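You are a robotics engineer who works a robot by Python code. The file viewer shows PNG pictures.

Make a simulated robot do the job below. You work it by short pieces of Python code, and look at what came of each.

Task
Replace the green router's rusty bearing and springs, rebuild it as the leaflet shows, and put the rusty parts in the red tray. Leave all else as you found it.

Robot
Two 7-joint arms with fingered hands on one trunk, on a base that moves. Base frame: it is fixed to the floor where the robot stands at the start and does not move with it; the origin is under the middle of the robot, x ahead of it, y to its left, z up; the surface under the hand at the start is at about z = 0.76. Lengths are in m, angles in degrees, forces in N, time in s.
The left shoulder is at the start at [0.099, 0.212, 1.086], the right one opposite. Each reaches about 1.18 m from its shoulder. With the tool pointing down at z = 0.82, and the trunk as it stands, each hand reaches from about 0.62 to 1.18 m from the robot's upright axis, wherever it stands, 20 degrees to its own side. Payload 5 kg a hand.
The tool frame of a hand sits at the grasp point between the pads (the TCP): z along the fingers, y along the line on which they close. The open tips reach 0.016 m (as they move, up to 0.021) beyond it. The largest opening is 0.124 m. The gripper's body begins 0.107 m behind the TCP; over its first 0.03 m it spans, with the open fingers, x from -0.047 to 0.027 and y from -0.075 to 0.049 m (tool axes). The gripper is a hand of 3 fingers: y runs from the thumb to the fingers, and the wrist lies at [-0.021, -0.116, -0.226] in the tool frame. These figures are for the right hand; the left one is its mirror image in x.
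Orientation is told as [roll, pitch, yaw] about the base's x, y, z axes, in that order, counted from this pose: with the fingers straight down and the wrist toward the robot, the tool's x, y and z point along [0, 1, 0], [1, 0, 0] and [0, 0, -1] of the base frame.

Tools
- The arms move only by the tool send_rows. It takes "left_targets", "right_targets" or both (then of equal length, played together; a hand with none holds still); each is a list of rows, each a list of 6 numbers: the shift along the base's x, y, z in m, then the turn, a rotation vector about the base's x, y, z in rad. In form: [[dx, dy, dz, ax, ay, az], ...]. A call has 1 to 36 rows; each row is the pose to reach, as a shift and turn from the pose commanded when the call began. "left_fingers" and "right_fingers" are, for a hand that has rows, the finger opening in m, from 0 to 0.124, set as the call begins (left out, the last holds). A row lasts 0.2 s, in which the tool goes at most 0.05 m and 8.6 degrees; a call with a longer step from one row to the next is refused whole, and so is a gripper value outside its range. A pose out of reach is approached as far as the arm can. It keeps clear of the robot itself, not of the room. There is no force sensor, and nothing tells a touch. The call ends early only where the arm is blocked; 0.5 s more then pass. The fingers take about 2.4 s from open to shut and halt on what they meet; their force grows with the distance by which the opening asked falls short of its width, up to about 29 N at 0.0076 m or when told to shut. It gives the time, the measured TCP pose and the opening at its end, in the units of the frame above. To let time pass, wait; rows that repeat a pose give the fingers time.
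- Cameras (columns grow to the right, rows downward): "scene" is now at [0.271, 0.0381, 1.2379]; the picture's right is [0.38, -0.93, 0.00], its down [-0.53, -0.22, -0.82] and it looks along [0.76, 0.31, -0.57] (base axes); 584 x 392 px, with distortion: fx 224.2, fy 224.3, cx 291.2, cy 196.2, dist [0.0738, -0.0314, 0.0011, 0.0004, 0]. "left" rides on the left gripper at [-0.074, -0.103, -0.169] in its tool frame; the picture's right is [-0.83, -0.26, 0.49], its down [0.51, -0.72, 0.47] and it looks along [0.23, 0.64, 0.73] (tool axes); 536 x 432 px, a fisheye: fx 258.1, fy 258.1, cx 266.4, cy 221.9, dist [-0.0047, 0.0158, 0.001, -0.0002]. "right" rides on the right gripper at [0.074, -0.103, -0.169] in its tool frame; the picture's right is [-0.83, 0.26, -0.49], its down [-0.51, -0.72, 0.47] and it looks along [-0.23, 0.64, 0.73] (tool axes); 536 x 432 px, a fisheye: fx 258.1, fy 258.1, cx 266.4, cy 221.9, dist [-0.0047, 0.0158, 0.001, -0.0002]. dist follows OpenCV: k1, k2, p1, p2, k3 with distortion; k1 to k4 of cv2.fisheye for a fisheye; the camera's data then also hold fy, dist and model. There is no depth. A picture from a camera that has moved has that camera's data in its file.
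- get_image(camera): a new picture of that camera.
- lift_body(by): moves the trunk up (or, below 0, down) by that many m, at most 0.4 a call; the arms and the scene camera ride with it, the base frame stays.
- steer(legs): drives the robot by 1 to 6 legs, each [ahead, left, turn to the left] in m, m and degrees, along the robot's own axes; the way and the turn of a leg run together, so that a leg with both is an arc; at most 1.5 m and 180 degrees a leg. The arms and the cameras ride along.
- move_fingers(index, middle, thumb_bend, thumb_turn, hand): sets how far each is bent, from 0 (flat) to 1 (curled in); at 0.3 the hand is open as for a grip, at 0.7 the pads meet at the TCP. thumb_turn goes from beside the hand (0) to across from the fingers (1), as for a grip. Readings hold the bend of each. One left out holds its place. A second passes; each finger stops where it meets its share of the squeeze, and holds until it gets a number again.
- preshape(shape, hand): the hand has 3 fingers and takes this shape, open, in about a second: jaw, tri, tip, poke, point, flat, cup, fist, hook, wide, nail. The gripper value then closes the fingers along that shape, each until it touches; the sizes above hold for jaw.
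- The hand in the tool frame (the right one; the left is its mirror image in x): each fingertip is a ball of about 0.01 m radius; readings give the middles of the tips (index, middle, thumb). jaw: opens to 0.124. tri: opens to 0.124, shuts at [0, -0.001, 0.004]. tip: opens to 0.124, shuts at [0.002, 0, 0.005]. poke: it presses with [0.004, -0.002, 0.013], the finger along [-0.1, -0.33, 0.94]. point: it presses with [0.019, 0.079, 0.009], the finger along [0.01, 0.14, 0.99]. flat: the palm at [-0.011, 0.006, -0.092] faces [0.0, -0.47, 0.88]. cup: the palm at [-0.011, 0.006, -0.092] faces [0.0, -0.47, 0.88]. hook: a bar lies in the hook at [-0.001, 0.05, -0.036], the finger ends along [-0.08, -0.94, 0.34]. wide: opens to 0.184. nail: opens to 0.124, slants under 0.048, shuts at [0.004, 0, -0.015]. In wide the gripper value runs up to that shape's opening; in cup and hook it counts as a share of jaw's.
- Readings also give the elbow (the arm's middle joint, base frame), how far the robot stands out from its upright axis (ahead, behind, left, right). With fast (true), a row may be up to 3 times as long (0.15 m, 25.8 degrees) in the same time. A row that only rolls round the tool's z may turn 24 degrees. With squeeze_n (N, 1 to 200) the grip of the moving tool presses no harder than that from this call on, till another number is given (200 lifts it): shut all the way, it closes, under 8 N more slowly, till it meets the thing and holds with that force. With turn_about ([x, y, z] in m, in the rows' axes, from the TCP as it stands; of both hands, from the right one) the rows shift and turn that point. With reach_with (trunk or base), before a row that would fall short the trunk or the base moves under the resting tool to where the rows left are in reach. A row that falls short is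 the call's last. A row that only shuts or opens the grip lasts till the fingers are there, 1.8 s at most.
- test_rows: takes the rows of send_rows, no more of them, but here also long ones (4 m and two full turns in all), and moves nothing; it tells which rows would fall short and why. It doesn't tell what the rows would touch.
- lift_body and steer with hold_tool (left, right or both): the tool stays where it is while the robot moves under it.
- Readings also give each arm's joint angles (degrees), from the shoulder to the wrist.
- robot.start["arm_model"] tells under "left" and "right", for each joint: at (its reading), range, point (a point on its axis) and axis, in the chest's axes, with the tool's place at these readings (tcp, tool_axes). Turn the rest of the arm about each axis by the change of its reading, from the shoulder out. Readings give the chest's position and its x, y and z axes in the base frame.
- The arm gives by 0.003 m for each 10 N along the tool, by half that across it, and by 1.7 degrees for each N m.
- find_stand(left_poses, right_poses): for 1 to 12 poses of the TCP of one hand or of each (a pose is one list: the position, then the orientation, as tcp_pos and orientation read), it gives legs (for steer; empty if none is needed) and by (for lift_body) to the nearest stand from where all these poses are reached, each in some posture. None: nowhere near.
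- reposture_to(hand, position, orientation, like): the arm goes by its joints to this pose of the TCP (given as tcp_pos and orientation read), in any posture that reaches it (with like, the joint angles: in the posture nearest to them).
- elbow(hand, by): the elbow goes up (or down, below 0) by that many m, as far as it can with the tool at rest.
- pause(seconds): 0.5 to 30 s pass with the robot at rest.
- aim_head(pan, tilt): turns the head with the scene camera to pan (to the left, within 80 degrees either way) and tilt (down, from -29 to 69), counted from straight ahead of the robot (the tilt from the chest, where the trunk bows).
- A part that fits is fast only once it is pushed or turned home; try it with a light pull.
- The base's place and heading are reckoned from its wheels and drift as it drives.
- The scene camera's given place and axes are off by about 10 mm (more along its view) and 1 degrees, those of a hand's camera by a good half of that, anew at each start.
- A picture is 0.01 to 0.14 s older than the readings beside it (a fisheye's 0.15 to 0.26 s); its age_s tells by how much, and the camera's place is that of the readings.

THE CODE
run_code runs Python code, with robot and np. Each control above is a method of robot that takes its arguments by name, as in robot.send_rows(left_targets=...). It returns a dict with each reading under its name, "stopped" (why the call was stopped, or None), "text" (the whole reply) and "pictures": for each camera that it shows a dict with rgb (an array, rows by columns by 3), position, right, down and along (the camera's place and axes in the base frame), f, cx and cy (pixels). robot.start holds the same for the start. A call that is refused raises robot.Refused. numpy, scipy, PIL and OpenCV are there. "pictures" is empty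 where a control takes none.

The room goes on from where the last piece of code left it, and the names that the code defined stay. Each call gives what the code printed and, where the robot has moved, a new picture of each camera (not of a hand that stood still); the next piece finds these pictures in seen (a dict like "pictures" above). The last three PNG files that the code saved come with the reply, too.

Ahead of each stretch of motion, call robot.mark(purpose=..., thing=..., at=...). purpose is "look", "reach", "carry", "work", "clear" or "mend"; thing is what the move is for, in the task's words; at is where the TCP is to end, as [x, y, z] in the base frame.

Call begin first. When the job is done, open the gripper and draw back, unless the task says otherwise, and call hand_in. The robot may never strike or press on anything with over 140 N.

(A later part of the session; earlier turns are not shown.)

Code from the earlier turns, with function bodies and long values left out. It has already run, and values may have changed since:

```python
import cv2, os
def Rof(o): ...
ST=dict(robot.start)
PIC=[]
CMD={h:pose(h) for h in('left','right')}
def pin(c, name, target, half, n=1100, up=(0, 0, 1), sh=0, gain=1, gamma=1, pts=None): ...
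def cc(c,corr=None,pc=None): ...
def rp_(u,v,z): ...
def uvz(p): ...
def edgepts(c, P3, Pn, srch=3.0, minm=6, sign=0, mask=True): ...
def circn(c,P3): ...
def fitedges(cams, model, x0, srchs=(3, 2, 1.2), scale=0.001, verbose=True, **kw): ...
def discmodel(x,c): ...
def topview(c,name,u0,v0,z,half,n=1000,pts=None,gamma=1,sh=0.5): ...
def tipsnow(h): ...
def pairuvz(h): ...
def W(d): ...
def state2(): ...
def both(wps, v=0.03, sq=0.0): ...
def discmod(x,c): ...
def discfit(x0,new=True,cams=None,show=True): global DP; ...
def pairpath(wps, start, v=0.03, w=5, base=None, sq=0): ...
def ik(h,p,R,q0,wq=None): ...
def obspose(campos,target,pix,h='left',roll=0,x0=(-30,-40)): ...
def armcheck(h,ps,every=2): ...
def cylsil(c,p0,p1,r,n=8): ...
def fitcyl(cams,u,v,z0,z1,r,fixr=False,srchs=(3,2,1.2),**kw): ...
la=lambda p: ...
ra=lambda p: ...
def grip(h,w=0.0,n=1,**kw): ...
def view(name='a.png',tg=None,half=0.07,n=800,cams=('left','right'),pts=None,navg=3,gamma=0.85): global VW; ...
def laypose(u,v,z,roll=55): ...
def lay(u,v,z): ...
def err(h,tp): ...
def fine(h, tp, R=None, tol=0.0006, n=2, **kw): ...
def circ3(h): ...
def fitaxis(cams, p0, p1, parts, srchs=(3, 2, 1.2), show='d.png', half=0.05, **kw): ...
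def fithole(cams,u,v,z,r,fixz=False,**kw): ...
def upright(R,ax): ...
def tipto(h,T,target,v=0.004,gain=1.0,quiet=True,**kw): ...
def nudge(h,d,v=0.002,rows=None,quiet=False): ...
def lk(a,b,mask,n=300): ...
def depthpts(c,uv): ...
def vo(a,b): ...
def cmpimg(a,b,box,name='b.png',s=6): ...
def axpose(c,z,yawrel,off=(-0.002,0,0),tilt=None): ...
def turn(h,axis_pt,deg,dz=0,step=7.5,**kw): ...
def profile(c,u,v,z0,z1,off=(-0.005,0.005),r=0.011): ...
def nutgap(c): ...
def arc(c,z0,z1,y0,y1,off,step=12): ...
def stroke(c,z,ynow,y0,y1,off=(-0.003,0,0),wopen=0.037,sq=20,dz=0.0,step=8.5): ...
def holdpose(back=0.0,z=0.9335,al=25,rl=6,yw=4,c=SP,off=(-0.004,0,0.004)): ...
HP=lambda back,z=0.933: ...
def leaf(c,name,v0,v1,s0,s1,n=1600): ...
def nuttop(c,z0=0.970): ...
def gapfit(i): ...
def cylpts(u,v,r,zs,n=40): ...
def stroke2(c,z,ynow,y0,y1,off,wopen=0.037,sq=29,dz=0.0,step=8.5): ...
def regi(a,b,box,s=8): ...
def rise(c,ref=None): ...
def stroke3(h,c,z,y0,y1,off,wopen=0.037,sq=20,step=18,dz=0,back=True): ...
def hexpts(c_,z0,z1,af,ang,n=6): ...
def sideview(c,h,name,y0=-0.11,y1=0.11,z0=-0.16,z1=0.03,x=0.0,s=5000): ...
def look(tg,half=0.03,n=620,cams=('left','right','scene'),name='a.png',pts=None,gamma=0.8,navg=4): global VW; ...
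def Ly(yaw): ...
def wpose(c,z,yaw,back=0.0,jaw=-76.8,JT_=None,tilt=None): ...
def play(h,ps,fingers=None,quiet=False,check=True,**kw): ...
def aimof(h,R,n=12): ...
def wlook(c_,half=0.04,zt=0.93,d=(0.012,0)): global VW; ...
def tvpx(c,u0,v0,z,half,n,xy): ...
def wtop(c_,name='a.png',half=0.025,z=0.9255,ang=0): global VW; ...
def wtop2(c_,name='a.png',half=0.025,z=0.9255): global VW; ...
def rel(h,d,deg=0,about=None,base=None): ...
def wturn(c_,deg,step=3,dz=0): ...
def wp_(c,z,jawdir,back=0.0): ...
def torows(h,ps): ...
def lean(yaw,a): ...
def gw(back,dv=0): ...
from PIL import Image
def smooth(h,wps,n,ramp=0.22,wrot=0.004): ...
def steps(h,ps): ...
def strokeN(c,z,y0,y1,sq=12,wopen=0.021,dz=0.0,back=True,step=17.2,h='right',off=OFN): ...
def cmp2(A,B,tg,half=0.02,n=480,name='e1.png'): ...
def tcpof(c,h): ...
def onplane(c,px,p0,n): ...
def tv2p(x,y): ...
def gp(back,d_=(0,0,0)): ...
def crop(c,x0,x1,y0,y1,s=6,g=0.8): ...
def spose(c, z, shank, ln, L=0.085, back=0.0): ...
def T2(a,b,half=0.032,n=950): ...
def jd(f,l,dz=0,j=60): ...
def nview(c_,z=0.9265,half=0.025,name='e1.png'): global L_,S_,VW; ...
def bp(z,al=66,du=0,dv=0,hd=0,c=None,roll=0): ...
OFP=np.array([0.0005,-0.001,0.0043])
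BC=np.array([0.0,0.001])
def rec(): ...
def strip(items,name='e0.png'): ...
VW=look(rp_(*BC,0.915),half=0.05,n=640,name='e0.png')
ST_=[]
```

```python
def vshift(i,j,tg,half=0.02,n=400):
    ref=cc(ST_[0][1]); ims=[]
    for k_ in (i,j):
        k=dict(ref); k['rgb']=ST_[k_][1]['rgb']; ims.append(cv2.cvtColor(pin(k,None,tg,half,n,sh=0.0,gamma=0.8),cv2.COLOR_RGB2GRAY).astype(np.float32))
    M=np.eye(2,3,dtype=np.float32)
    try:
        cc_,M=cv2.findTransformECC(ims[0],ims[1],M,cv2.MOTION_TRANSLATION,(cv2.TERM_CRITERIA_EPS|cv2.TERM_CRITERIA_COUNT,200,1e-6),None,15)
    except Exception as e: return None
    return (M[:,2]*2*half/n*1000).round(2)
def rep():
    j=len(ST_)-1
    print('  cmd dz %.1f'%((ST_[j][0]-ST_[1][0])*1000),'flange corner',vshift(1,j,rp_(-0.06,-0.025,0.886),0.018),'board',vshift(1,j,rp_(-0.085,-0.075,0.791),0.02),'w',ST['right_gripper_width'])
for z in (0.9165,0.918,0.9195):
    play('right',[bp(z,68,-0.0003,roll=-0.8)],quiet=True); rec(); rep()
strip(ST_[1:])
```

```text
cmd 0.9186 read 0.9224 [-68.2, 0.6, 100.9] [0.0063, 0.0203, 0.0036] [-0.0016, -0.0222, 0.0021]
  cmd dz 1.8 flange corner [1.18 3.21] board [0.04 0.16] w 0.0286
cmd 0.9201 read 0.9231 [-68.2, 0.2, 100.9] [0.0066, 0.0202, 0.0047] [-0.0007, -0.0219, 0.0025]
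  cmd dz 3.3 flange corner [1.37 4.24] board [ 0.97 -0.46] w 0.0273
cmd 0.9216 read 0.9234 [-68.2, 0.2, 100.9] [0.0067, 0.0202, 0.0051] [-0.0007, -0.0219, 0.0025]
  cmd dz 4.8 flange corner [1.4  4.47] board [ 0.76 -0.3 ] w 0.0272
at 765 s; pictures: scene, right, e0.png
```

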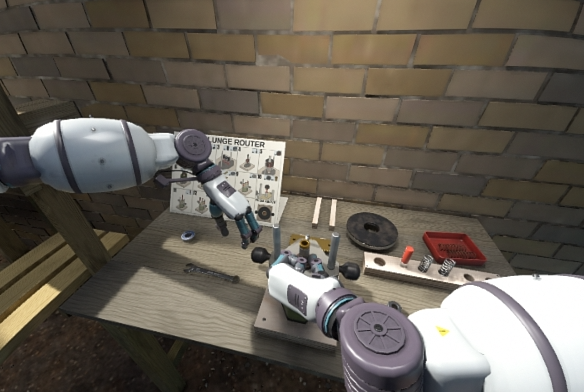

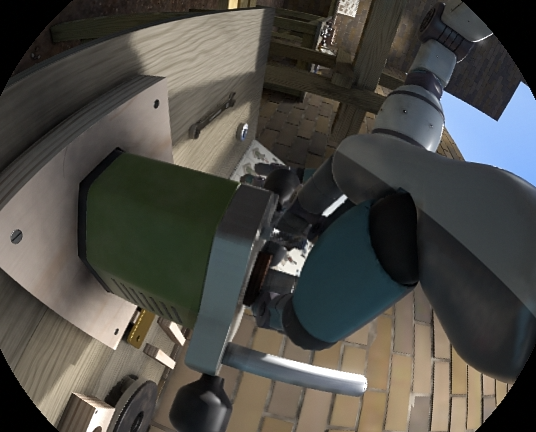

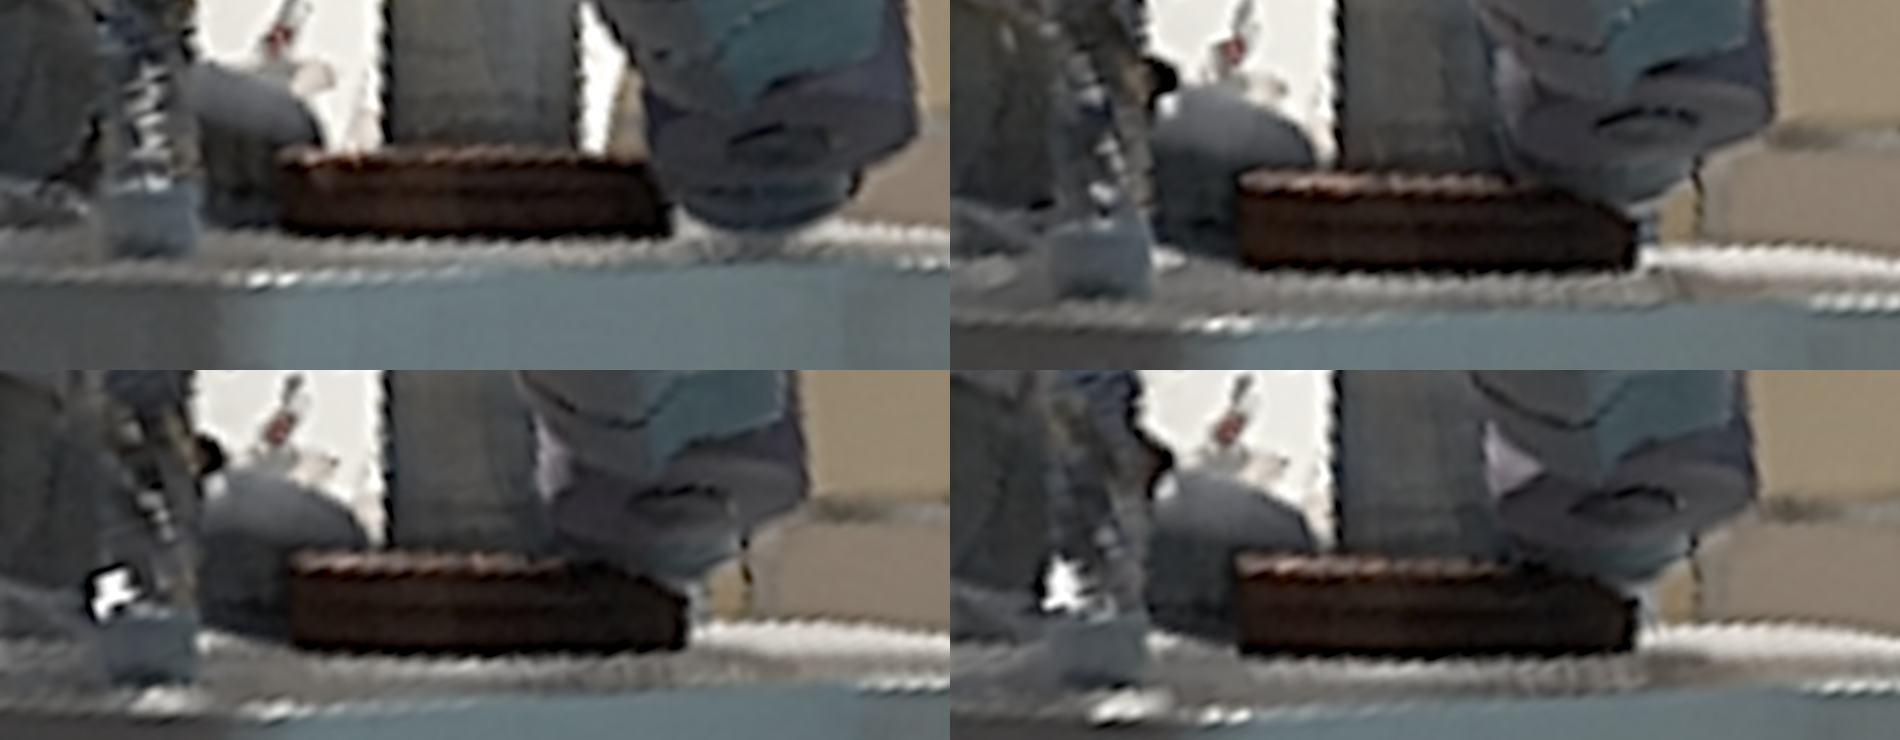

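```python
print(PIC[-1]['st'].keys() if isinstance(PIC[-1]['st'],dict) else PIC[-1]['st'])
for i,c in enumerate(PIC):
    s=c['st']
    try:
        for h in ('left','right'):
            if s.get(h+'_shape')=='nail' and c['cam']!=h and c['cam']!='scene':
                p=np.array(s[h+'_tcp_pos']); R=Rof(s[h+'_orientation']); d=p-c['position']; dist=np.linalg.norm(d); dl=R.T@d/dist
                if abs(dl[0])>0.6: print(i,c['cam'],c['tag'],'hand',h,'w',s[h+'_gripper_width'],'dist %.2f'%dist,dl.round(2),s[h+'_fingertips'][0],s[h+'_fingertips'][2])
    except Exception as e: print(i,e); break
```

```text
dict_keys(['stopped', 'clock', 'left_tcp_pos', 'left_orientation', 'left_gripper_width', 'left_shape', 'left_bend', 'left_fingertips', 'left_joint angles', 'left_elbow', 'right_tcp_pos', 'right_orientation', 'right_gripper_width', 'right_shape', 'right_bend', 'right_fingertips', 'right_joint angles', 'right_elbow', 'trunk travel left (down, up)', 'robot x, y, heading', 'stands out', 'chest position', 'chest axes', 'head pan, tilt', "left joints allow a turn about the tool's z of", 'taken', "right joints allow a turn about the tool's z of", 'left hand out of reach, approached as far as the arm can'])
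142 left  hand right w 0.0233 dist 0.27 [-0.75 -0.62  0.22] [0.0049, 0.0214, -0.0148] [0.0038, -0.023, -0.0167]
145 left  hand right w 0.0239 dist 0.30 [-0.67 -0.58  0.46] [0.005, 0.0211, -0.0145] [0.0028, -0.0222, -0.016]
148 left  hand right w 0.0057 dist 0.30 [-0.67 -0.57  0.47] [0.0058, 0.0117, -0.0153] [0.0021, -0.0153, -0.0158]
190 left  hand right w 0.0261 dist 0.56 [-0.81 -0.51 -0.27] [0.0041, 0.0222, -0.0145] [0.0026, -0.0231, -0.0161]
191 right  hand left w 0.1109 dist 0.79 [0.78 0.56 0.28] [-0.0013, 0.0699, 0.0023] [-0.0004, -0.072, 0.0016]
192 left  hand right w 0.0261 dist 0.56 [-0.81 -0.51 -0.27] [0.0041, 0.0222, -0.0145] [0.0026, -0.0231, -0.0161]
193 left  hand right w 0.0261 dist 0.57 [-0.81 -0.46 -0.37] [0.0041, 0.0222, -0.0145] [0.0026, -0.0231, -0.0161]
195 left  hand right w 0.0261 dist 0.57 [-0.81 -0.44 -0.38] [0.0041, 0.0222, -0.0145] [0.0026, -0.0231, -0.0161]
196 left  hand right w 0.0261 dist 0.57 [-0.81 -0.44 -0.38] [0.0041, 0.0222, -0.0145] [0.0026, -0.0231, -0.0161]
197 left  hand right w 0.0261 dist 0.57 [-0.81 -0.47 -0.34] [0.0041, 0.0222, -0.0145] [0.0026, -0.0231, -0.0161]
199 right  hand left w 0.0031 dist 0.80 [0.76 0.56 0.33] [-0.0067, 0.0111, -0.0129] [-0.0037, -0.0167, -0.0161]
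200 left  hand right w 0.0261 dist 0.57 [-0.81 -0.47 -0.34] [0.0041, 0.0222, -0.0145] [0.0026, -0.0231, -0.0161]
202 right  hand left w 0.0025 dist 0.80 [0.76 0.56 0.33] [-0.0067, 0.0111, -0.0129] [-0.0032, -0.0152, -0.0156]
203 left  hand right w 0.0261 dist 0.46 [-0.87 -0.5  -0.01] [0.0041, 0.0222, -0.0145] [0.0026, -0.0231, -0.0161]
204 right  hand left w 0.0029 dist 0.63 [0.83 0.51 0.2 ] [-0.0075, 0.0107, -0.0137] [-0.0032, -0.0152, -0.0156]
206 left  hand right w 0.0261 dist 0.33 [-0.68 -0.73  0.1 ] [0.0041, 0.0222, -0.0145] [0.0026, -0.0231, -0.0161]
207 right  hand left w 0.0027 dist 0.38 [ 0.78 -0.58  0.24] [-0.0075, 0.0107, -0.0137] [-0.0031, -0.0161, -0.0156]
209 left  hand right w 0.0261 dist 0.31 [-0.72 -0.69  0.02] [0.0041, 0.0222, -0.0145] [0.0026, -0.0231, -0.0161]
210 right  hand left w 0.0026 dist 0.39 [ 0.76 -0.56  0.32] [-0.0084, 0.0101, -0.0137] [-0.0034, -0.0166, -0.0149]
212 left  hand right w 0.0261 dist 0.31 [-0.72 -0.69  0.01] [0.0041, 0.0222, -0.0145] [0.0026, -0.0231, -0.0161]
213 right  hand left w 0.0031 dist 0.39 [ 0.76 -0.56  0.32] [-0.0063, 0.0099, -0.0147] [-0.0047, -0.0176, -0.0147]
215 left  hand right w 0.0261 dist 0.32 [-0.7  -0.71  0.02] [0.0041, 0.0222, -0.0145] [0.0026, -0.0231, -0.0161]
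216 right  hand left w 0.0028 dist 0.39 [ 0.77 -0.56  0.31] [-0.006, 0.0112, -0.014] [-0.0041, -0.0162, -0.0161]
218 left  hand right w 0.0261 dist 0.32 [-0.71 -0.7   0.05] [0.0041, 0.0222, -0.0145] [0.0026, -0.0231, -0.0161]
219 right  hand left w 0.0021 dist 0.39 [ 0.76 -0.58  0.29] [-0.0073, 0.0111, -0.0136] [-0.0041, -0.0155, -0.0162]
221 left  hand right w 0.0261 dist 0.31 [-0.7  -0.72 -0.  ] [0.0041, 0.0222, -0.0145] [0.0026, -0.0231, -0.0161]
222 right  hand left w 0.0007 dist 0.38 [ 0.69 -0.64  0.33] [-0.007, 0.0098, -0.0125] [-0.0021, -0.0147, -0.0146]
224 left  hand right w 0.0261 dist 0.31 [-0.71 -0.7   0.03] [0.0041, 0.0222, -0.0145] [0.0026, -0.0231, -0.0161]
225 right  hand left w 0.0007 dist 0.38 [ 0.77 -0.54  0.33] [-0.0068, 0.0111, -0.0128] [-0.0021, -0.0147, -0.0146]
227 left  hand right w 0.0261 dist 0.30 [-0.73 -0.68  0.05] [0.0041, 0.0222, -0.0145] [0.0026, -0.0231, -0.0161]
228 right  hand left w 0.0007 dist 0.38 [ 0.77 -0.55  0.34] [-0.0072, 0.0103, -0.0134] [-0.0021, -0.0147, -0.0146]
230 left  hand right w 0.0261 dist 0.30 [-0.74 -0.67  0.06] [0.0041, 0.0222, -0.0145] [0.0026, -0.0231, -0.0161]
231 right  hand left w 0.0011 dist 0.37 [ 0.76 -0.55  0.34] [-0.006, 0.0114, -0.0129] [-0.0028, -0.0158, -0.0143]
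232 left  hand right w 0.0261 dist 0.30 [-0.8  -0.58  0.11] [0.0041, 0.0222, -0.0145] [0.0026, -0.0231, -0.0161]
233 right  hand left w 0.0011 dist 0.38 [ 0.88 -0.34  0.32] [-0.006, 0.0114, -0.0129] [-0.0028, -0.0158, -0.0143]
235 left  hand right w 0.0261 dist 0.27 [-0.88 -0.34  0.33] [0.0041, 0.0222, -0.0145] [0.0026, -0.0231, -0.0161]
236 right  hand left w 0.0012 dist 0.39 [0.86 0.4  0.32] [-0.006, 0.0114, -0.0129] [-0.0029, -0.0157, -0.0155]
238 left  hand right w 0.0261 dist 0.30 [-0.86 -0.38  0.34] [0.0041, 0.0222, -0.0145] [0.0026, -0.0231, -0.0161]
240 right  hand left w 0.0 dist 0.39 [-0.76  0.6   0.24] [-0.0072, 0.005, -0.0151] [0.0002, -0.0088, -0.0169]
243 right  hand left w 0.0 dist 0.39 [-0.76  0.6   0.24] [-0.0072, 0.005, -0.0151] [0.0002, -0.0088, -0.0169]
274 left  hand right w 0.0261 dist 0.27 [-0.62 -0.77  0.17] [0.0041, 0.0222, -0.0145] [0.0026, -0.0231, -0.0161]
277 left  hand right w 0.0211 dist 0.28 [-0.84 -0.47  0.28] [0.0062, 0.0207, -0.0144] [0.0025, -0.021, -0.0165]
280 left  hand right w 0.0211 dist 0.28 [-0.83 -0.47  0.29] [0.0052, 0.0204, -0.0135] [0.0031, -0.0221, -0.0165]
283 left  hand right w 0.0212 dist 0.28 [-0.84 -0.47  0.29] [0.0051, 0.0212, -0.013] [0.0036, -0.0213, -0.0171]
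286 left  hand right w 0.0223 dist 0.28 [-0.84 -0.47  0.29] [0.0044, 0.0209, -0.0158] [0.0027, -0.0203, -0.017]
292 left  hand right w 0.005 dist 0.27 [ 0.83 -0.49  0.27] [0.0064, 0.0095, -0.0162] [0.0029, -0.0162, -0.0161]
295 left  hand right w 0.0061 dist 0.27 [ 0.83 -0.48  0.28] [0.006, 0.0108, -0.0147] [0.0027, -0.0158, -0.0172]
298 left  hand right w 0.0233 dist 0.27 [ 0.82 -0.49  0.29] [0.0052, 0.0212, -0.0145] [0.0027, -0.0221, -0.015]
301 left  hand right w 0.0087 dist 0.27 [-0.73 -0.64  0.22] [0.0063, 0.0138, -0.0151] [0.0027, -0.0167, -0.0169]
327 right  hand left w 0.0012 dist 0.40 [-0.74 -0.44  0.51] [-0.0072, 0.0089, -0.0137] [-0.0015, -0.0155, -0.0149]
330 right  hand left w 0.0021 dist 0.45 [-0.76  0.57  0.33] [-0.0057, 0.0099, -0.0127] [-0.0035, -0.0153, -0.0167]
334 right  hand left w 0.0029 dist 0.46 [-0.76  0.54  0.36] [-0.0057, 0.0099, -0.0127] [-0.0035, -0.0156, -0.0164]
337 right  hand left w 0.0036 dist 0.48 [-0.77  0.53  0.36] [-0.0059, 0.0106, -0.0151] [-0.0035, -0.0156, -0.0164]
340 right  hand left w 0.0032 dist 0.47 [-0.89  0.25  0.39] [-0.0063, 0.0116, -0.0133] [-0.0036, -0.0148, -0.0167]
343 right  hand left w 0.0031 dist 0.46 [-0.92 -0.    0.4 ] [-0.0064, 0.0114, -0.0139] [-0.0024, -0.0152, -0.0158]
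346 right  hand left w 0.0024 dist 0.44 [-0.92 -0.14  0.35] [-0.0069, 0.0092, -0.0148] [-0.0035, -0.0158, -0.0148]
365 left  hand right w 0.0034 dist 0.31 [ 0.8  -0.54  0.25] [0.0064, 0.0088, -0.0144] [0.0032, -0.0136, -0.0165]
371 left  hand right w 0.0094 dist 0.31 [ 0.91 -0.34  0.25] [0.0064, 0.0132, -0.0154] [0.0031, -0.0179, -0.0177]
at 765 s; pictures: none, as the robot has not moved
```

```python
out=[]
for i,h in ((235,'right'),(203,'right'),(277,'right'),(371,'right'),(301,'right'),(343,'left')):
    c=PIC[i]; s=c['st']; p=np.array(s[h+'_tcp_pos']); R=Rof(s[h+'_orientation'])
    out.append(pin(cc(c),None,p+R@np.array([0,0,-0.018]),0.045,640,sh=0.8,gamma=0.6))
Image.fromarray(np.vstack([np.hstack(out[:3]),np.hstack(out[3:])])).save('e0.png')
```

```text
at 765 s; pictures: e0.png
```

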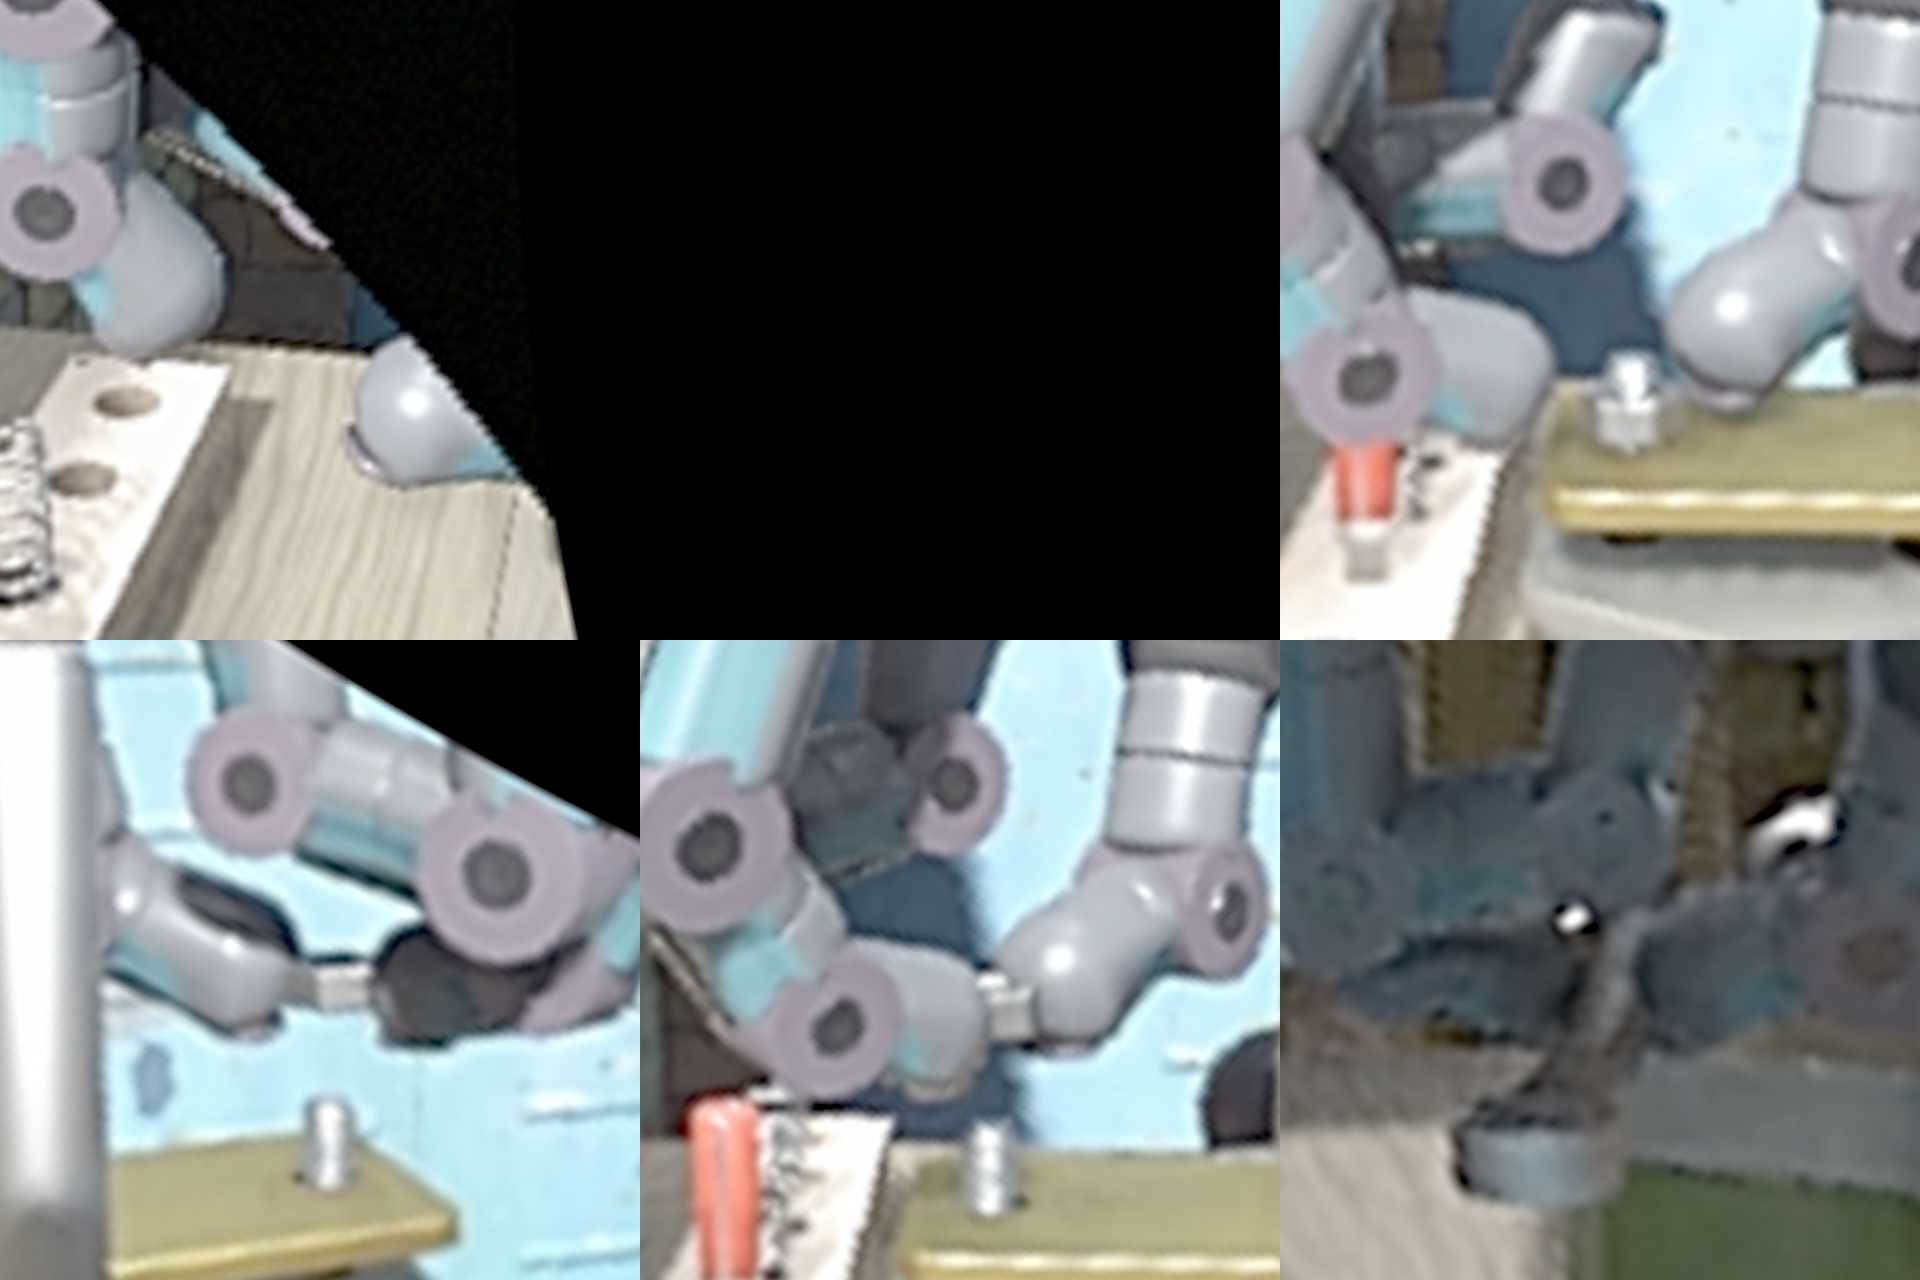

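```python
robot.mark(purpose='mend',thing='rusty bearing',at=list(bp(0.911,68,-0.0003,-0.002,roll=-0.8)[0]))
grip('right',0.046,quiet=True)
play('right',smooth('right',[bp(0.9147,68,-0.0003,-0.002,roll=-0.8)],3),quiet=True)
ST_=[]; rec()
grip('right',0.0,squeeze_n=5,quiet=True); rec()
play('right',smooth('right',[bp(0.9107,68,-0.0003,-0.002,roll=-0.8)],3),quiet=True); rec(); rep()
strip(ST_)
```

```text
[[0.0003, 0.0327, 0.0049], [-0.0129, -0.0038, -0.057], [-0.0004, -0.0331, 0.0029]] give [0.6 1.2 0.5]
cmd 0.9168 read 0.9186 [-67.9, 0.9, 100.8] [0.0003, 0.0327, 0.0049] [-0.0004, -0.0331, 0.0029]
[[0.0006, 0.028, 0.0047], [-0.0133, -0.0045, -0.0598], [0.0005, -0.0287, 0.0038]] give [1.  1.4 2. ]
cmd 0.9168 read 0.9188 [-67.9, 0.8, 100.8] [0.0006, 0.028, 0.0047] [0.0005, -0.0287, 0.0038]
cmd 0.9128 read 0.9175 [-68.3, 0.5, 100.9] [0.0013, 0.0278, 0.0064] [-0.0016, -0.0287, 0.0042]
  cmd dz -4.0 flange corner [-0.25 -1.53] board [ 0.8  -0.62] w 0.0343
at 769 s; pictures: scene, right, e0.png
```

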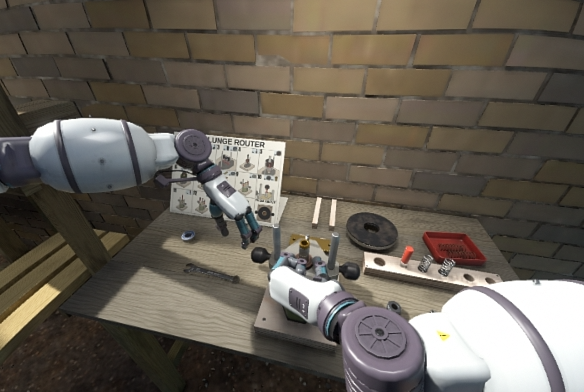

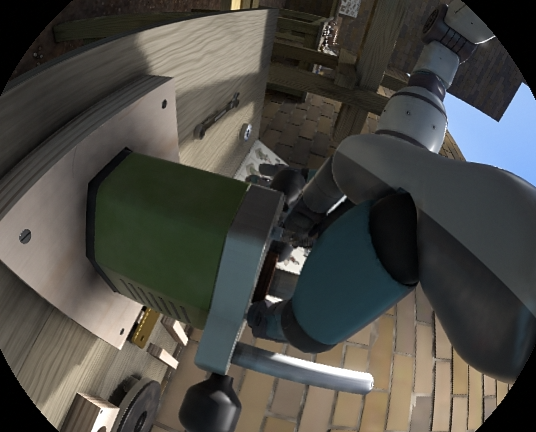

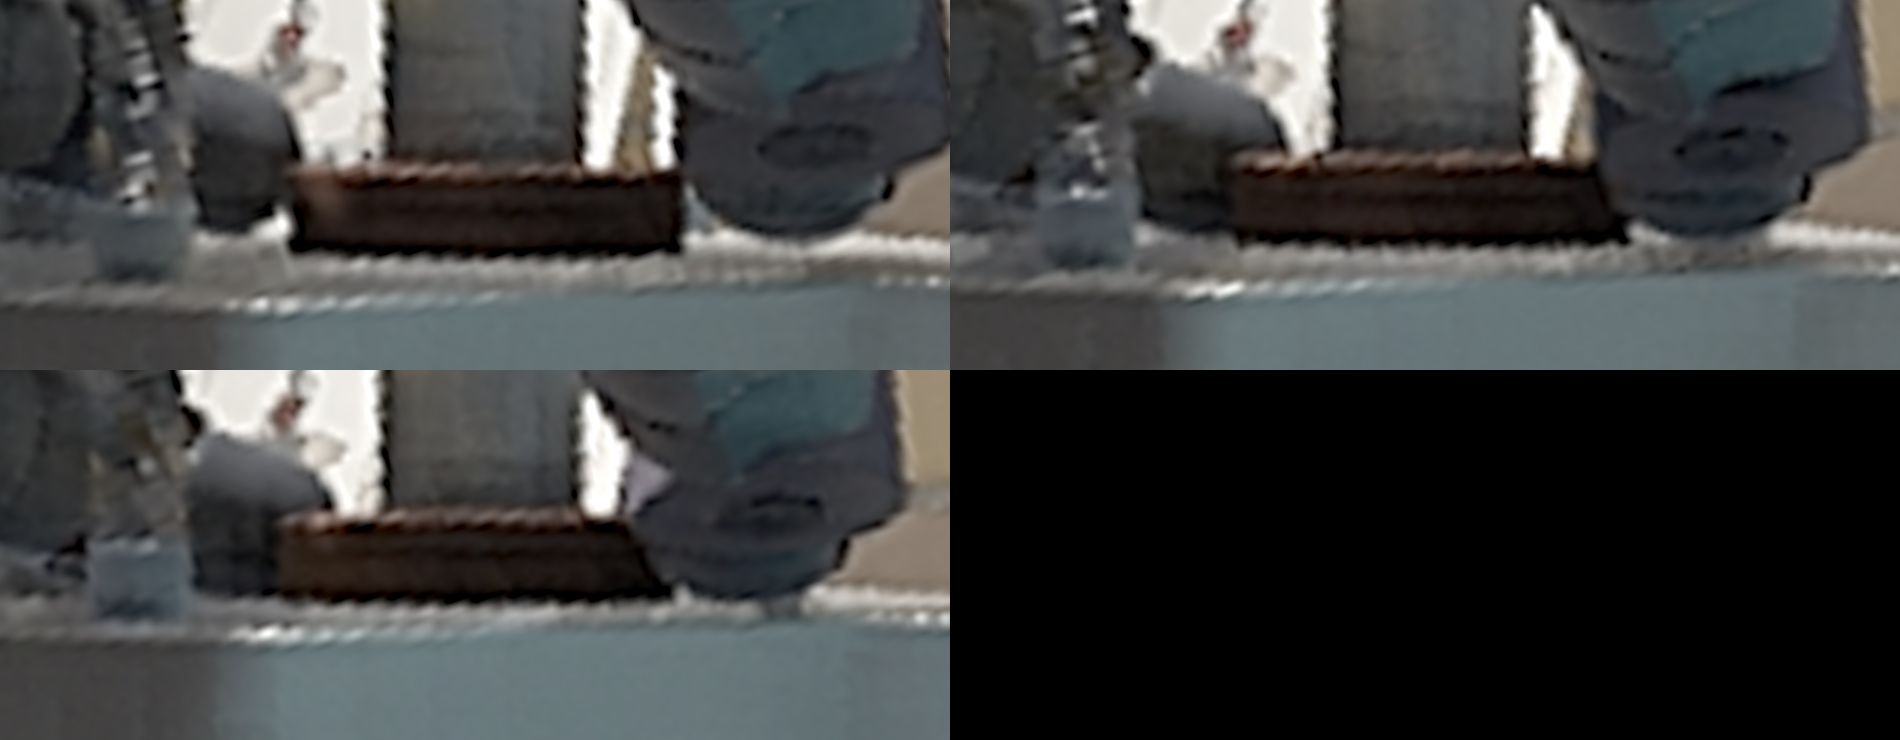

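```python
robot.mark(purpose='work',thing='rusty bearing',at=list(bp(0.925,68,-0.0003,-0.002,roll=-0.8)[0]))
play('right',smooth('right',[bp(0.9087,68,-0.0003,-0.002,roll=-0.8)],2),quiet=True); rec(); rep()
grip('right',0.0,squeeze_n=14,quiet=True); rec(); rep()
strip(ST_[2:])
```

```text
cmd 0.9108 read 0.9174 [-68.3, 0.4, 100.9] [0.0004, 0.0269, 0.0059] [-0.0016, -0.0287, 0.0042]
  cmd dz -6.0 flange corner [ 0.03 -1.6 ] board [ 1.08 -0.79] w 0.0336
[[0.001, 0.027, 0.0051], [-0.0129, -0.003, -0.0693], [-0.0011, -0.028, 0.0033]] give [-0.2  0.7  6.5]
cmd 0.9108 read 0.9173 [-68.4, 0.3, 100.9] [0.001, 0.027, 0.0051] [-0.0011, -0.028, 0.0033]
  cmd dz -6.0 flange corner [ 0.11 -1.86] board [ 1.3 -0.8] w 0.035
at 771 s; pictures: scene, e0.png
```

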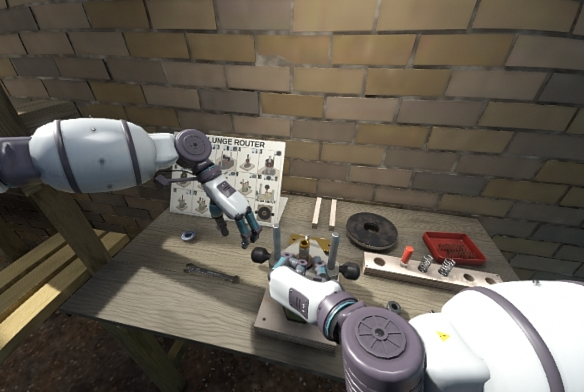

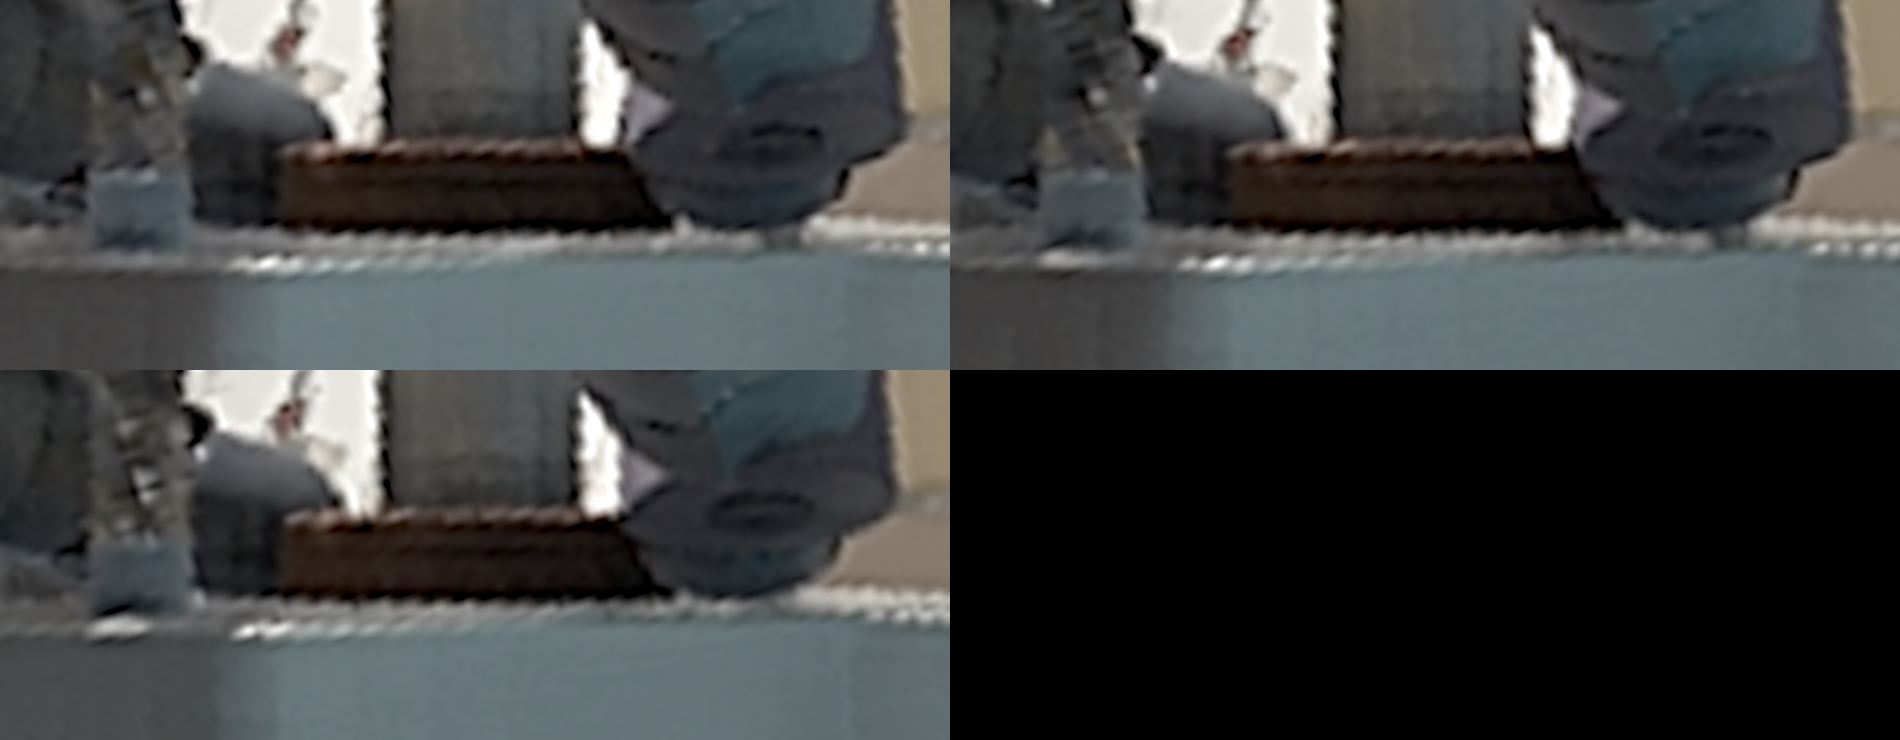

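```python
for r_ in (-0.8,1.2):
    p,R=bp(0.9147,68,-0.0003,-0.002,roll=r_); print(r_,'index z',(p+R@[0,0.028,0.005])[2].round(4),'thumb z',(p+R@[0,-0.028,0.004])[2].round(4))
p,R=bp(0.9147,68,-0.0003,-0.002,roll=1.2); sg=1 if (R@[0,1,0])[2]>(bp(0.9147,68,-0.0003,-0.002,roll=-0.8)[1]@[0,1,0])[2] else -1
print(sg)
n0=len(ST_)
for z,dr in ((0.9140,0.0),(0.9155,0.7),(0.917,1.4),(0.9185,2.0)):
    play('right',[bp(z,68,-0.0003,-0.002,roll=-0.8+sg*dr)],quiet=True); rec(); rep()
    f=ST['right_fingertips']
    if f[0][1]-f[2][1]<0.049: print('riding'); break
strip(ST_[n0:])
```

```text
-0.8 index z 0.9145 thumb z 0.9156
1.2 index z 0.9155 thumb z 0.9148
1
cmd 0.9161 read 0.9179 [-68.0, 0.7, 100.9] [0.001, 0.027, 0.0051] [0.0005, -0.0274, 0.0028]
  cmd dz -0.7 flange corner [ 0.21 -1.73] board [ 1.11 -0.71] w 0.0349
cmd 0.9176 read 0.9182 [-68.0, 0.5, 100.7] [0.001, 0.027, 0.0051] [0.0005, -0.0274, 0.0028]
  cmd dz 0.8 flange corner [ 0.11 -0.51] board [ 0.3  -0.26] w 0.0349
cmd 0.9191 read 0.9204 [-67.7, -0.3, 100.4] [0.001, 0.027, 0.0051] [0.0008, -0.0288, 0.004]
  cmd dz 2.3 flange corner [0.29 0.46] board [ 1.77 -0.94] w 0.0349
cmd 0.9206 read 0.9223 [-68.2, -0.8, 100.3] [0.001, 0.027, 0.0051] [0.0007, -0.0281, 0.0039]
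  cmd dz 3.8 flange corner [0.37 1.64] board [ 3.47 -2.02] w 0.0338
at 773 s; pictures: scene, right, e0.png
```

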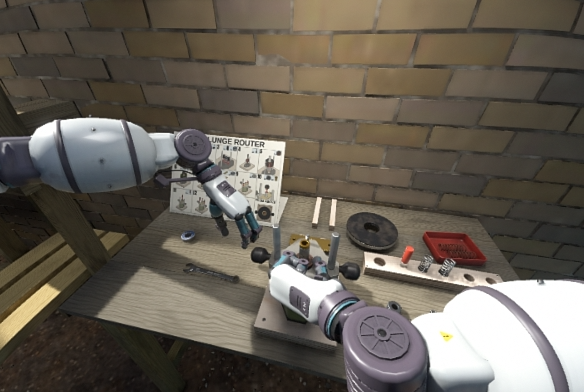

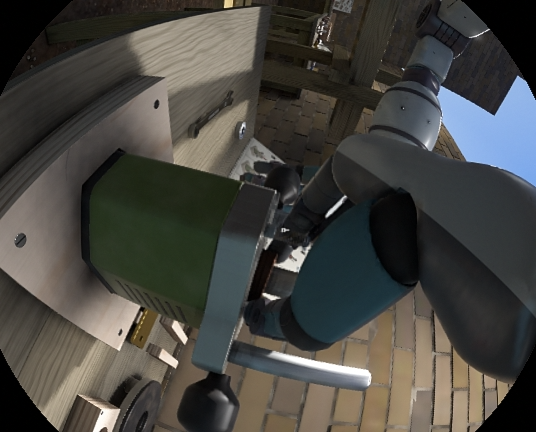

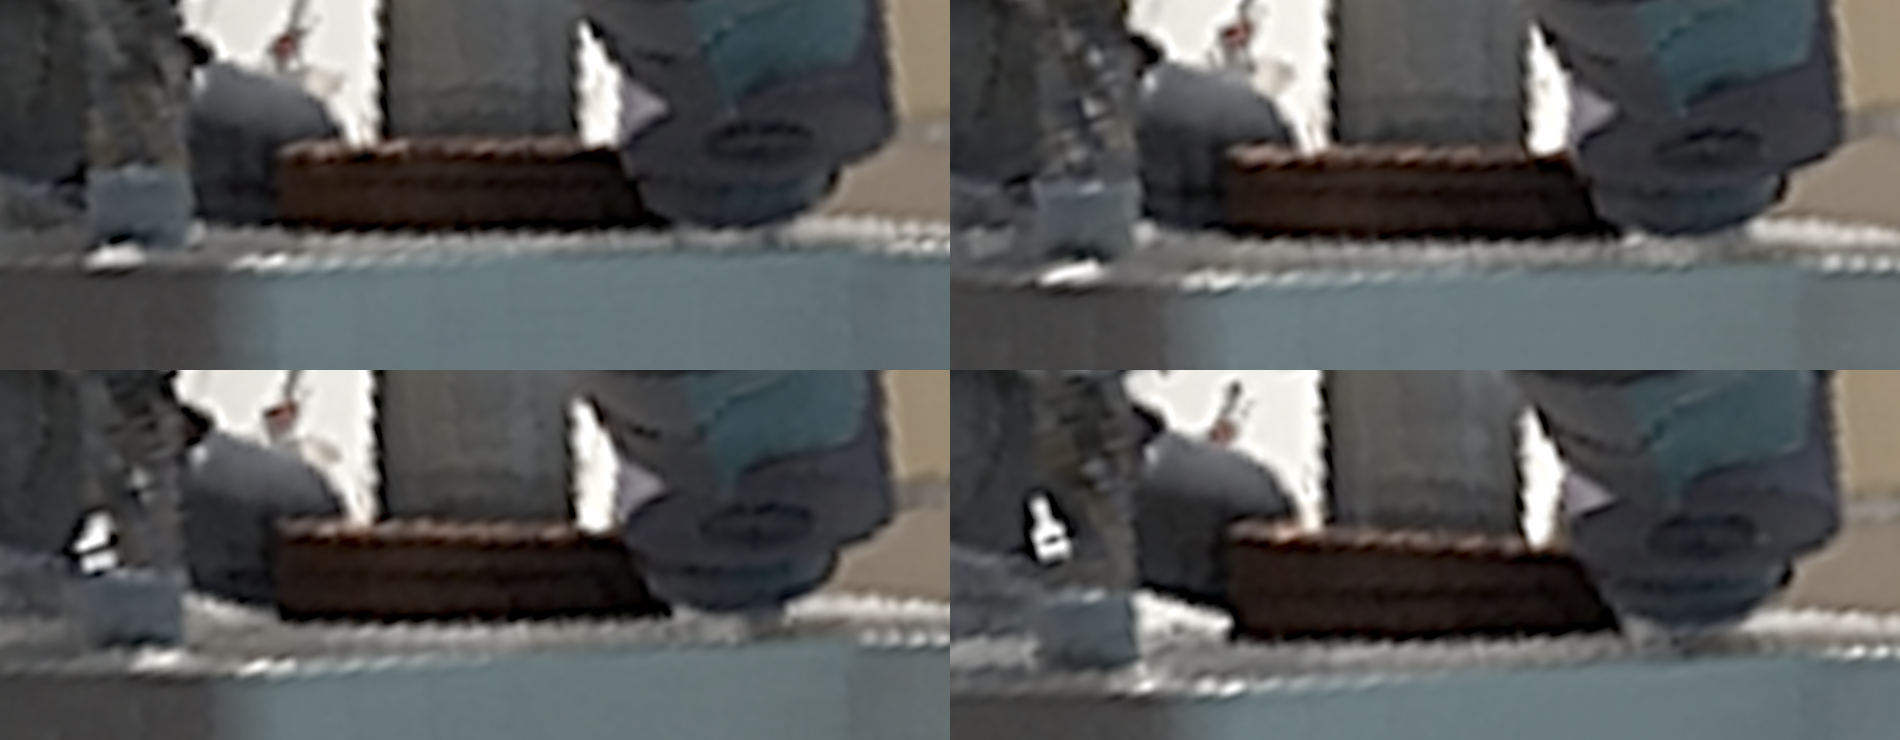

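```python
n0=len(ST_)
for z,r_ in ((0.9195,-0.5),(0.9207,-2.0)):
    play('right',[bp(z,68,-0.0003,-0.002,roll=r_)],quiet=True); rec(); rep()
    f=ST['right_fingertips']
    if f[0][1]-f[2][1]<0.049: print('riding'); break
strip(ST_[n0:])
VW=look(rp_(*BC,0.915),half=0.05,n=640,name='e1.png')
```

```text
cmd 0.9216 read 0.9245 [-68.2, 0.6, 101.1] [0.0021, 0.024, 0.0052] [-0.002, -0.0218, 0.0026]
  cmd dz 4.8 flange corner [0.72 4.73] board [ 1.55 -0.79] w 0.0309
riding
at 774 s; pictures: scene, right, e0.png, e1.png
```

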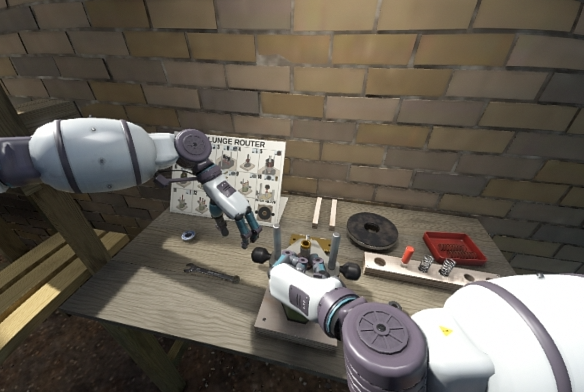

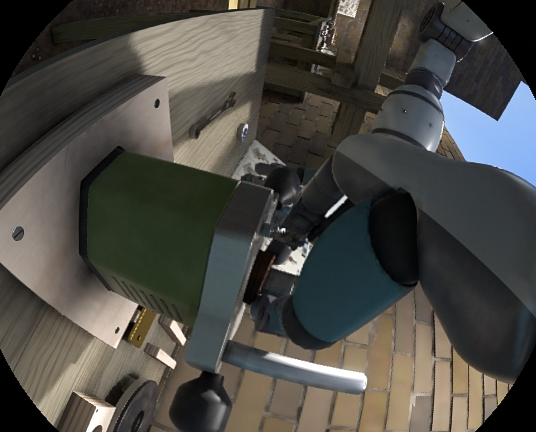

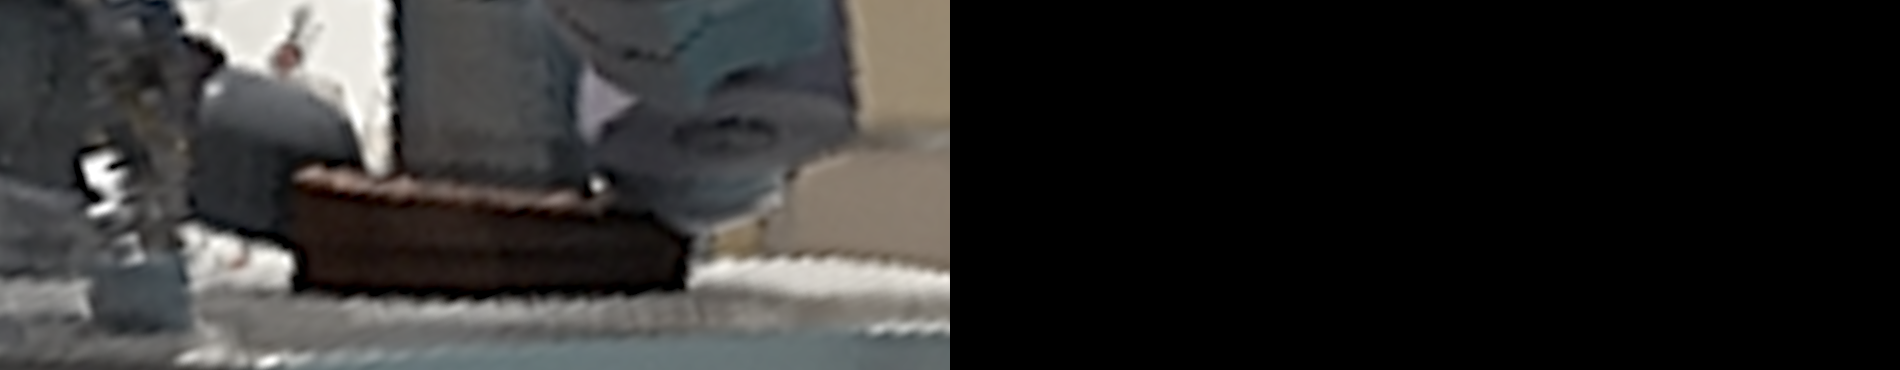

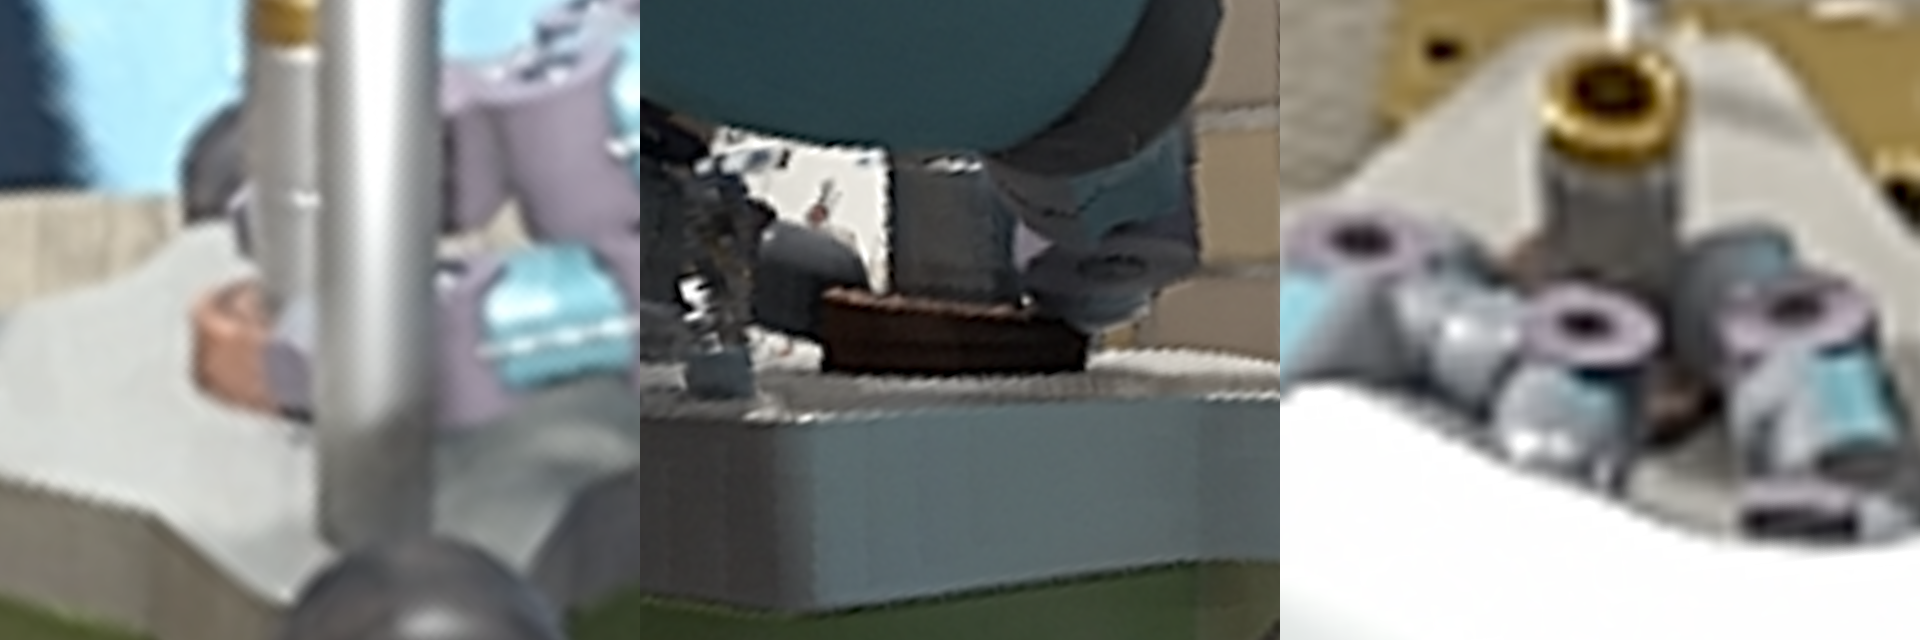

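```python
robot.mark(purpose='mend',thing='rusty bearing',at=list(bp(0.913,68,-0.0003,-0.0015,roll=-0.5)[0]))
grip('right',0.046,quiet=True)
ST_=[]; rec()
play('right',smooth('right',[bp(0.9130,68,-0.0003,-0.0015,roll=-0.5)],3),quiet=True)
rec()
strip(ST_)
VW=look(rp_(*BC,0.915),half=0.05,n=640,name='e1.png')
```

```text
[[0.0011, 0.0329, 0.0051], [-0.013, -0.0038, -0.0585], [0.0001, -0.0345, 0.0026]] give [-0.6  1.2  1.5]
cmd 0.9216 read 0.9231 [-68.0, 0.5, 101.0] [0.0011, 0.0329, 0.0051] [0.0001, -0.0345, 0.0026]
cmd 0.9151 read 0.9168 [-68.1, 0.4, 101.0] [0.0002, 0.0328, 0.0052] [-0.0012, -0.0341, 0.0031]
at 776 s; pictures: scene, right, e0.png, e1.png
```

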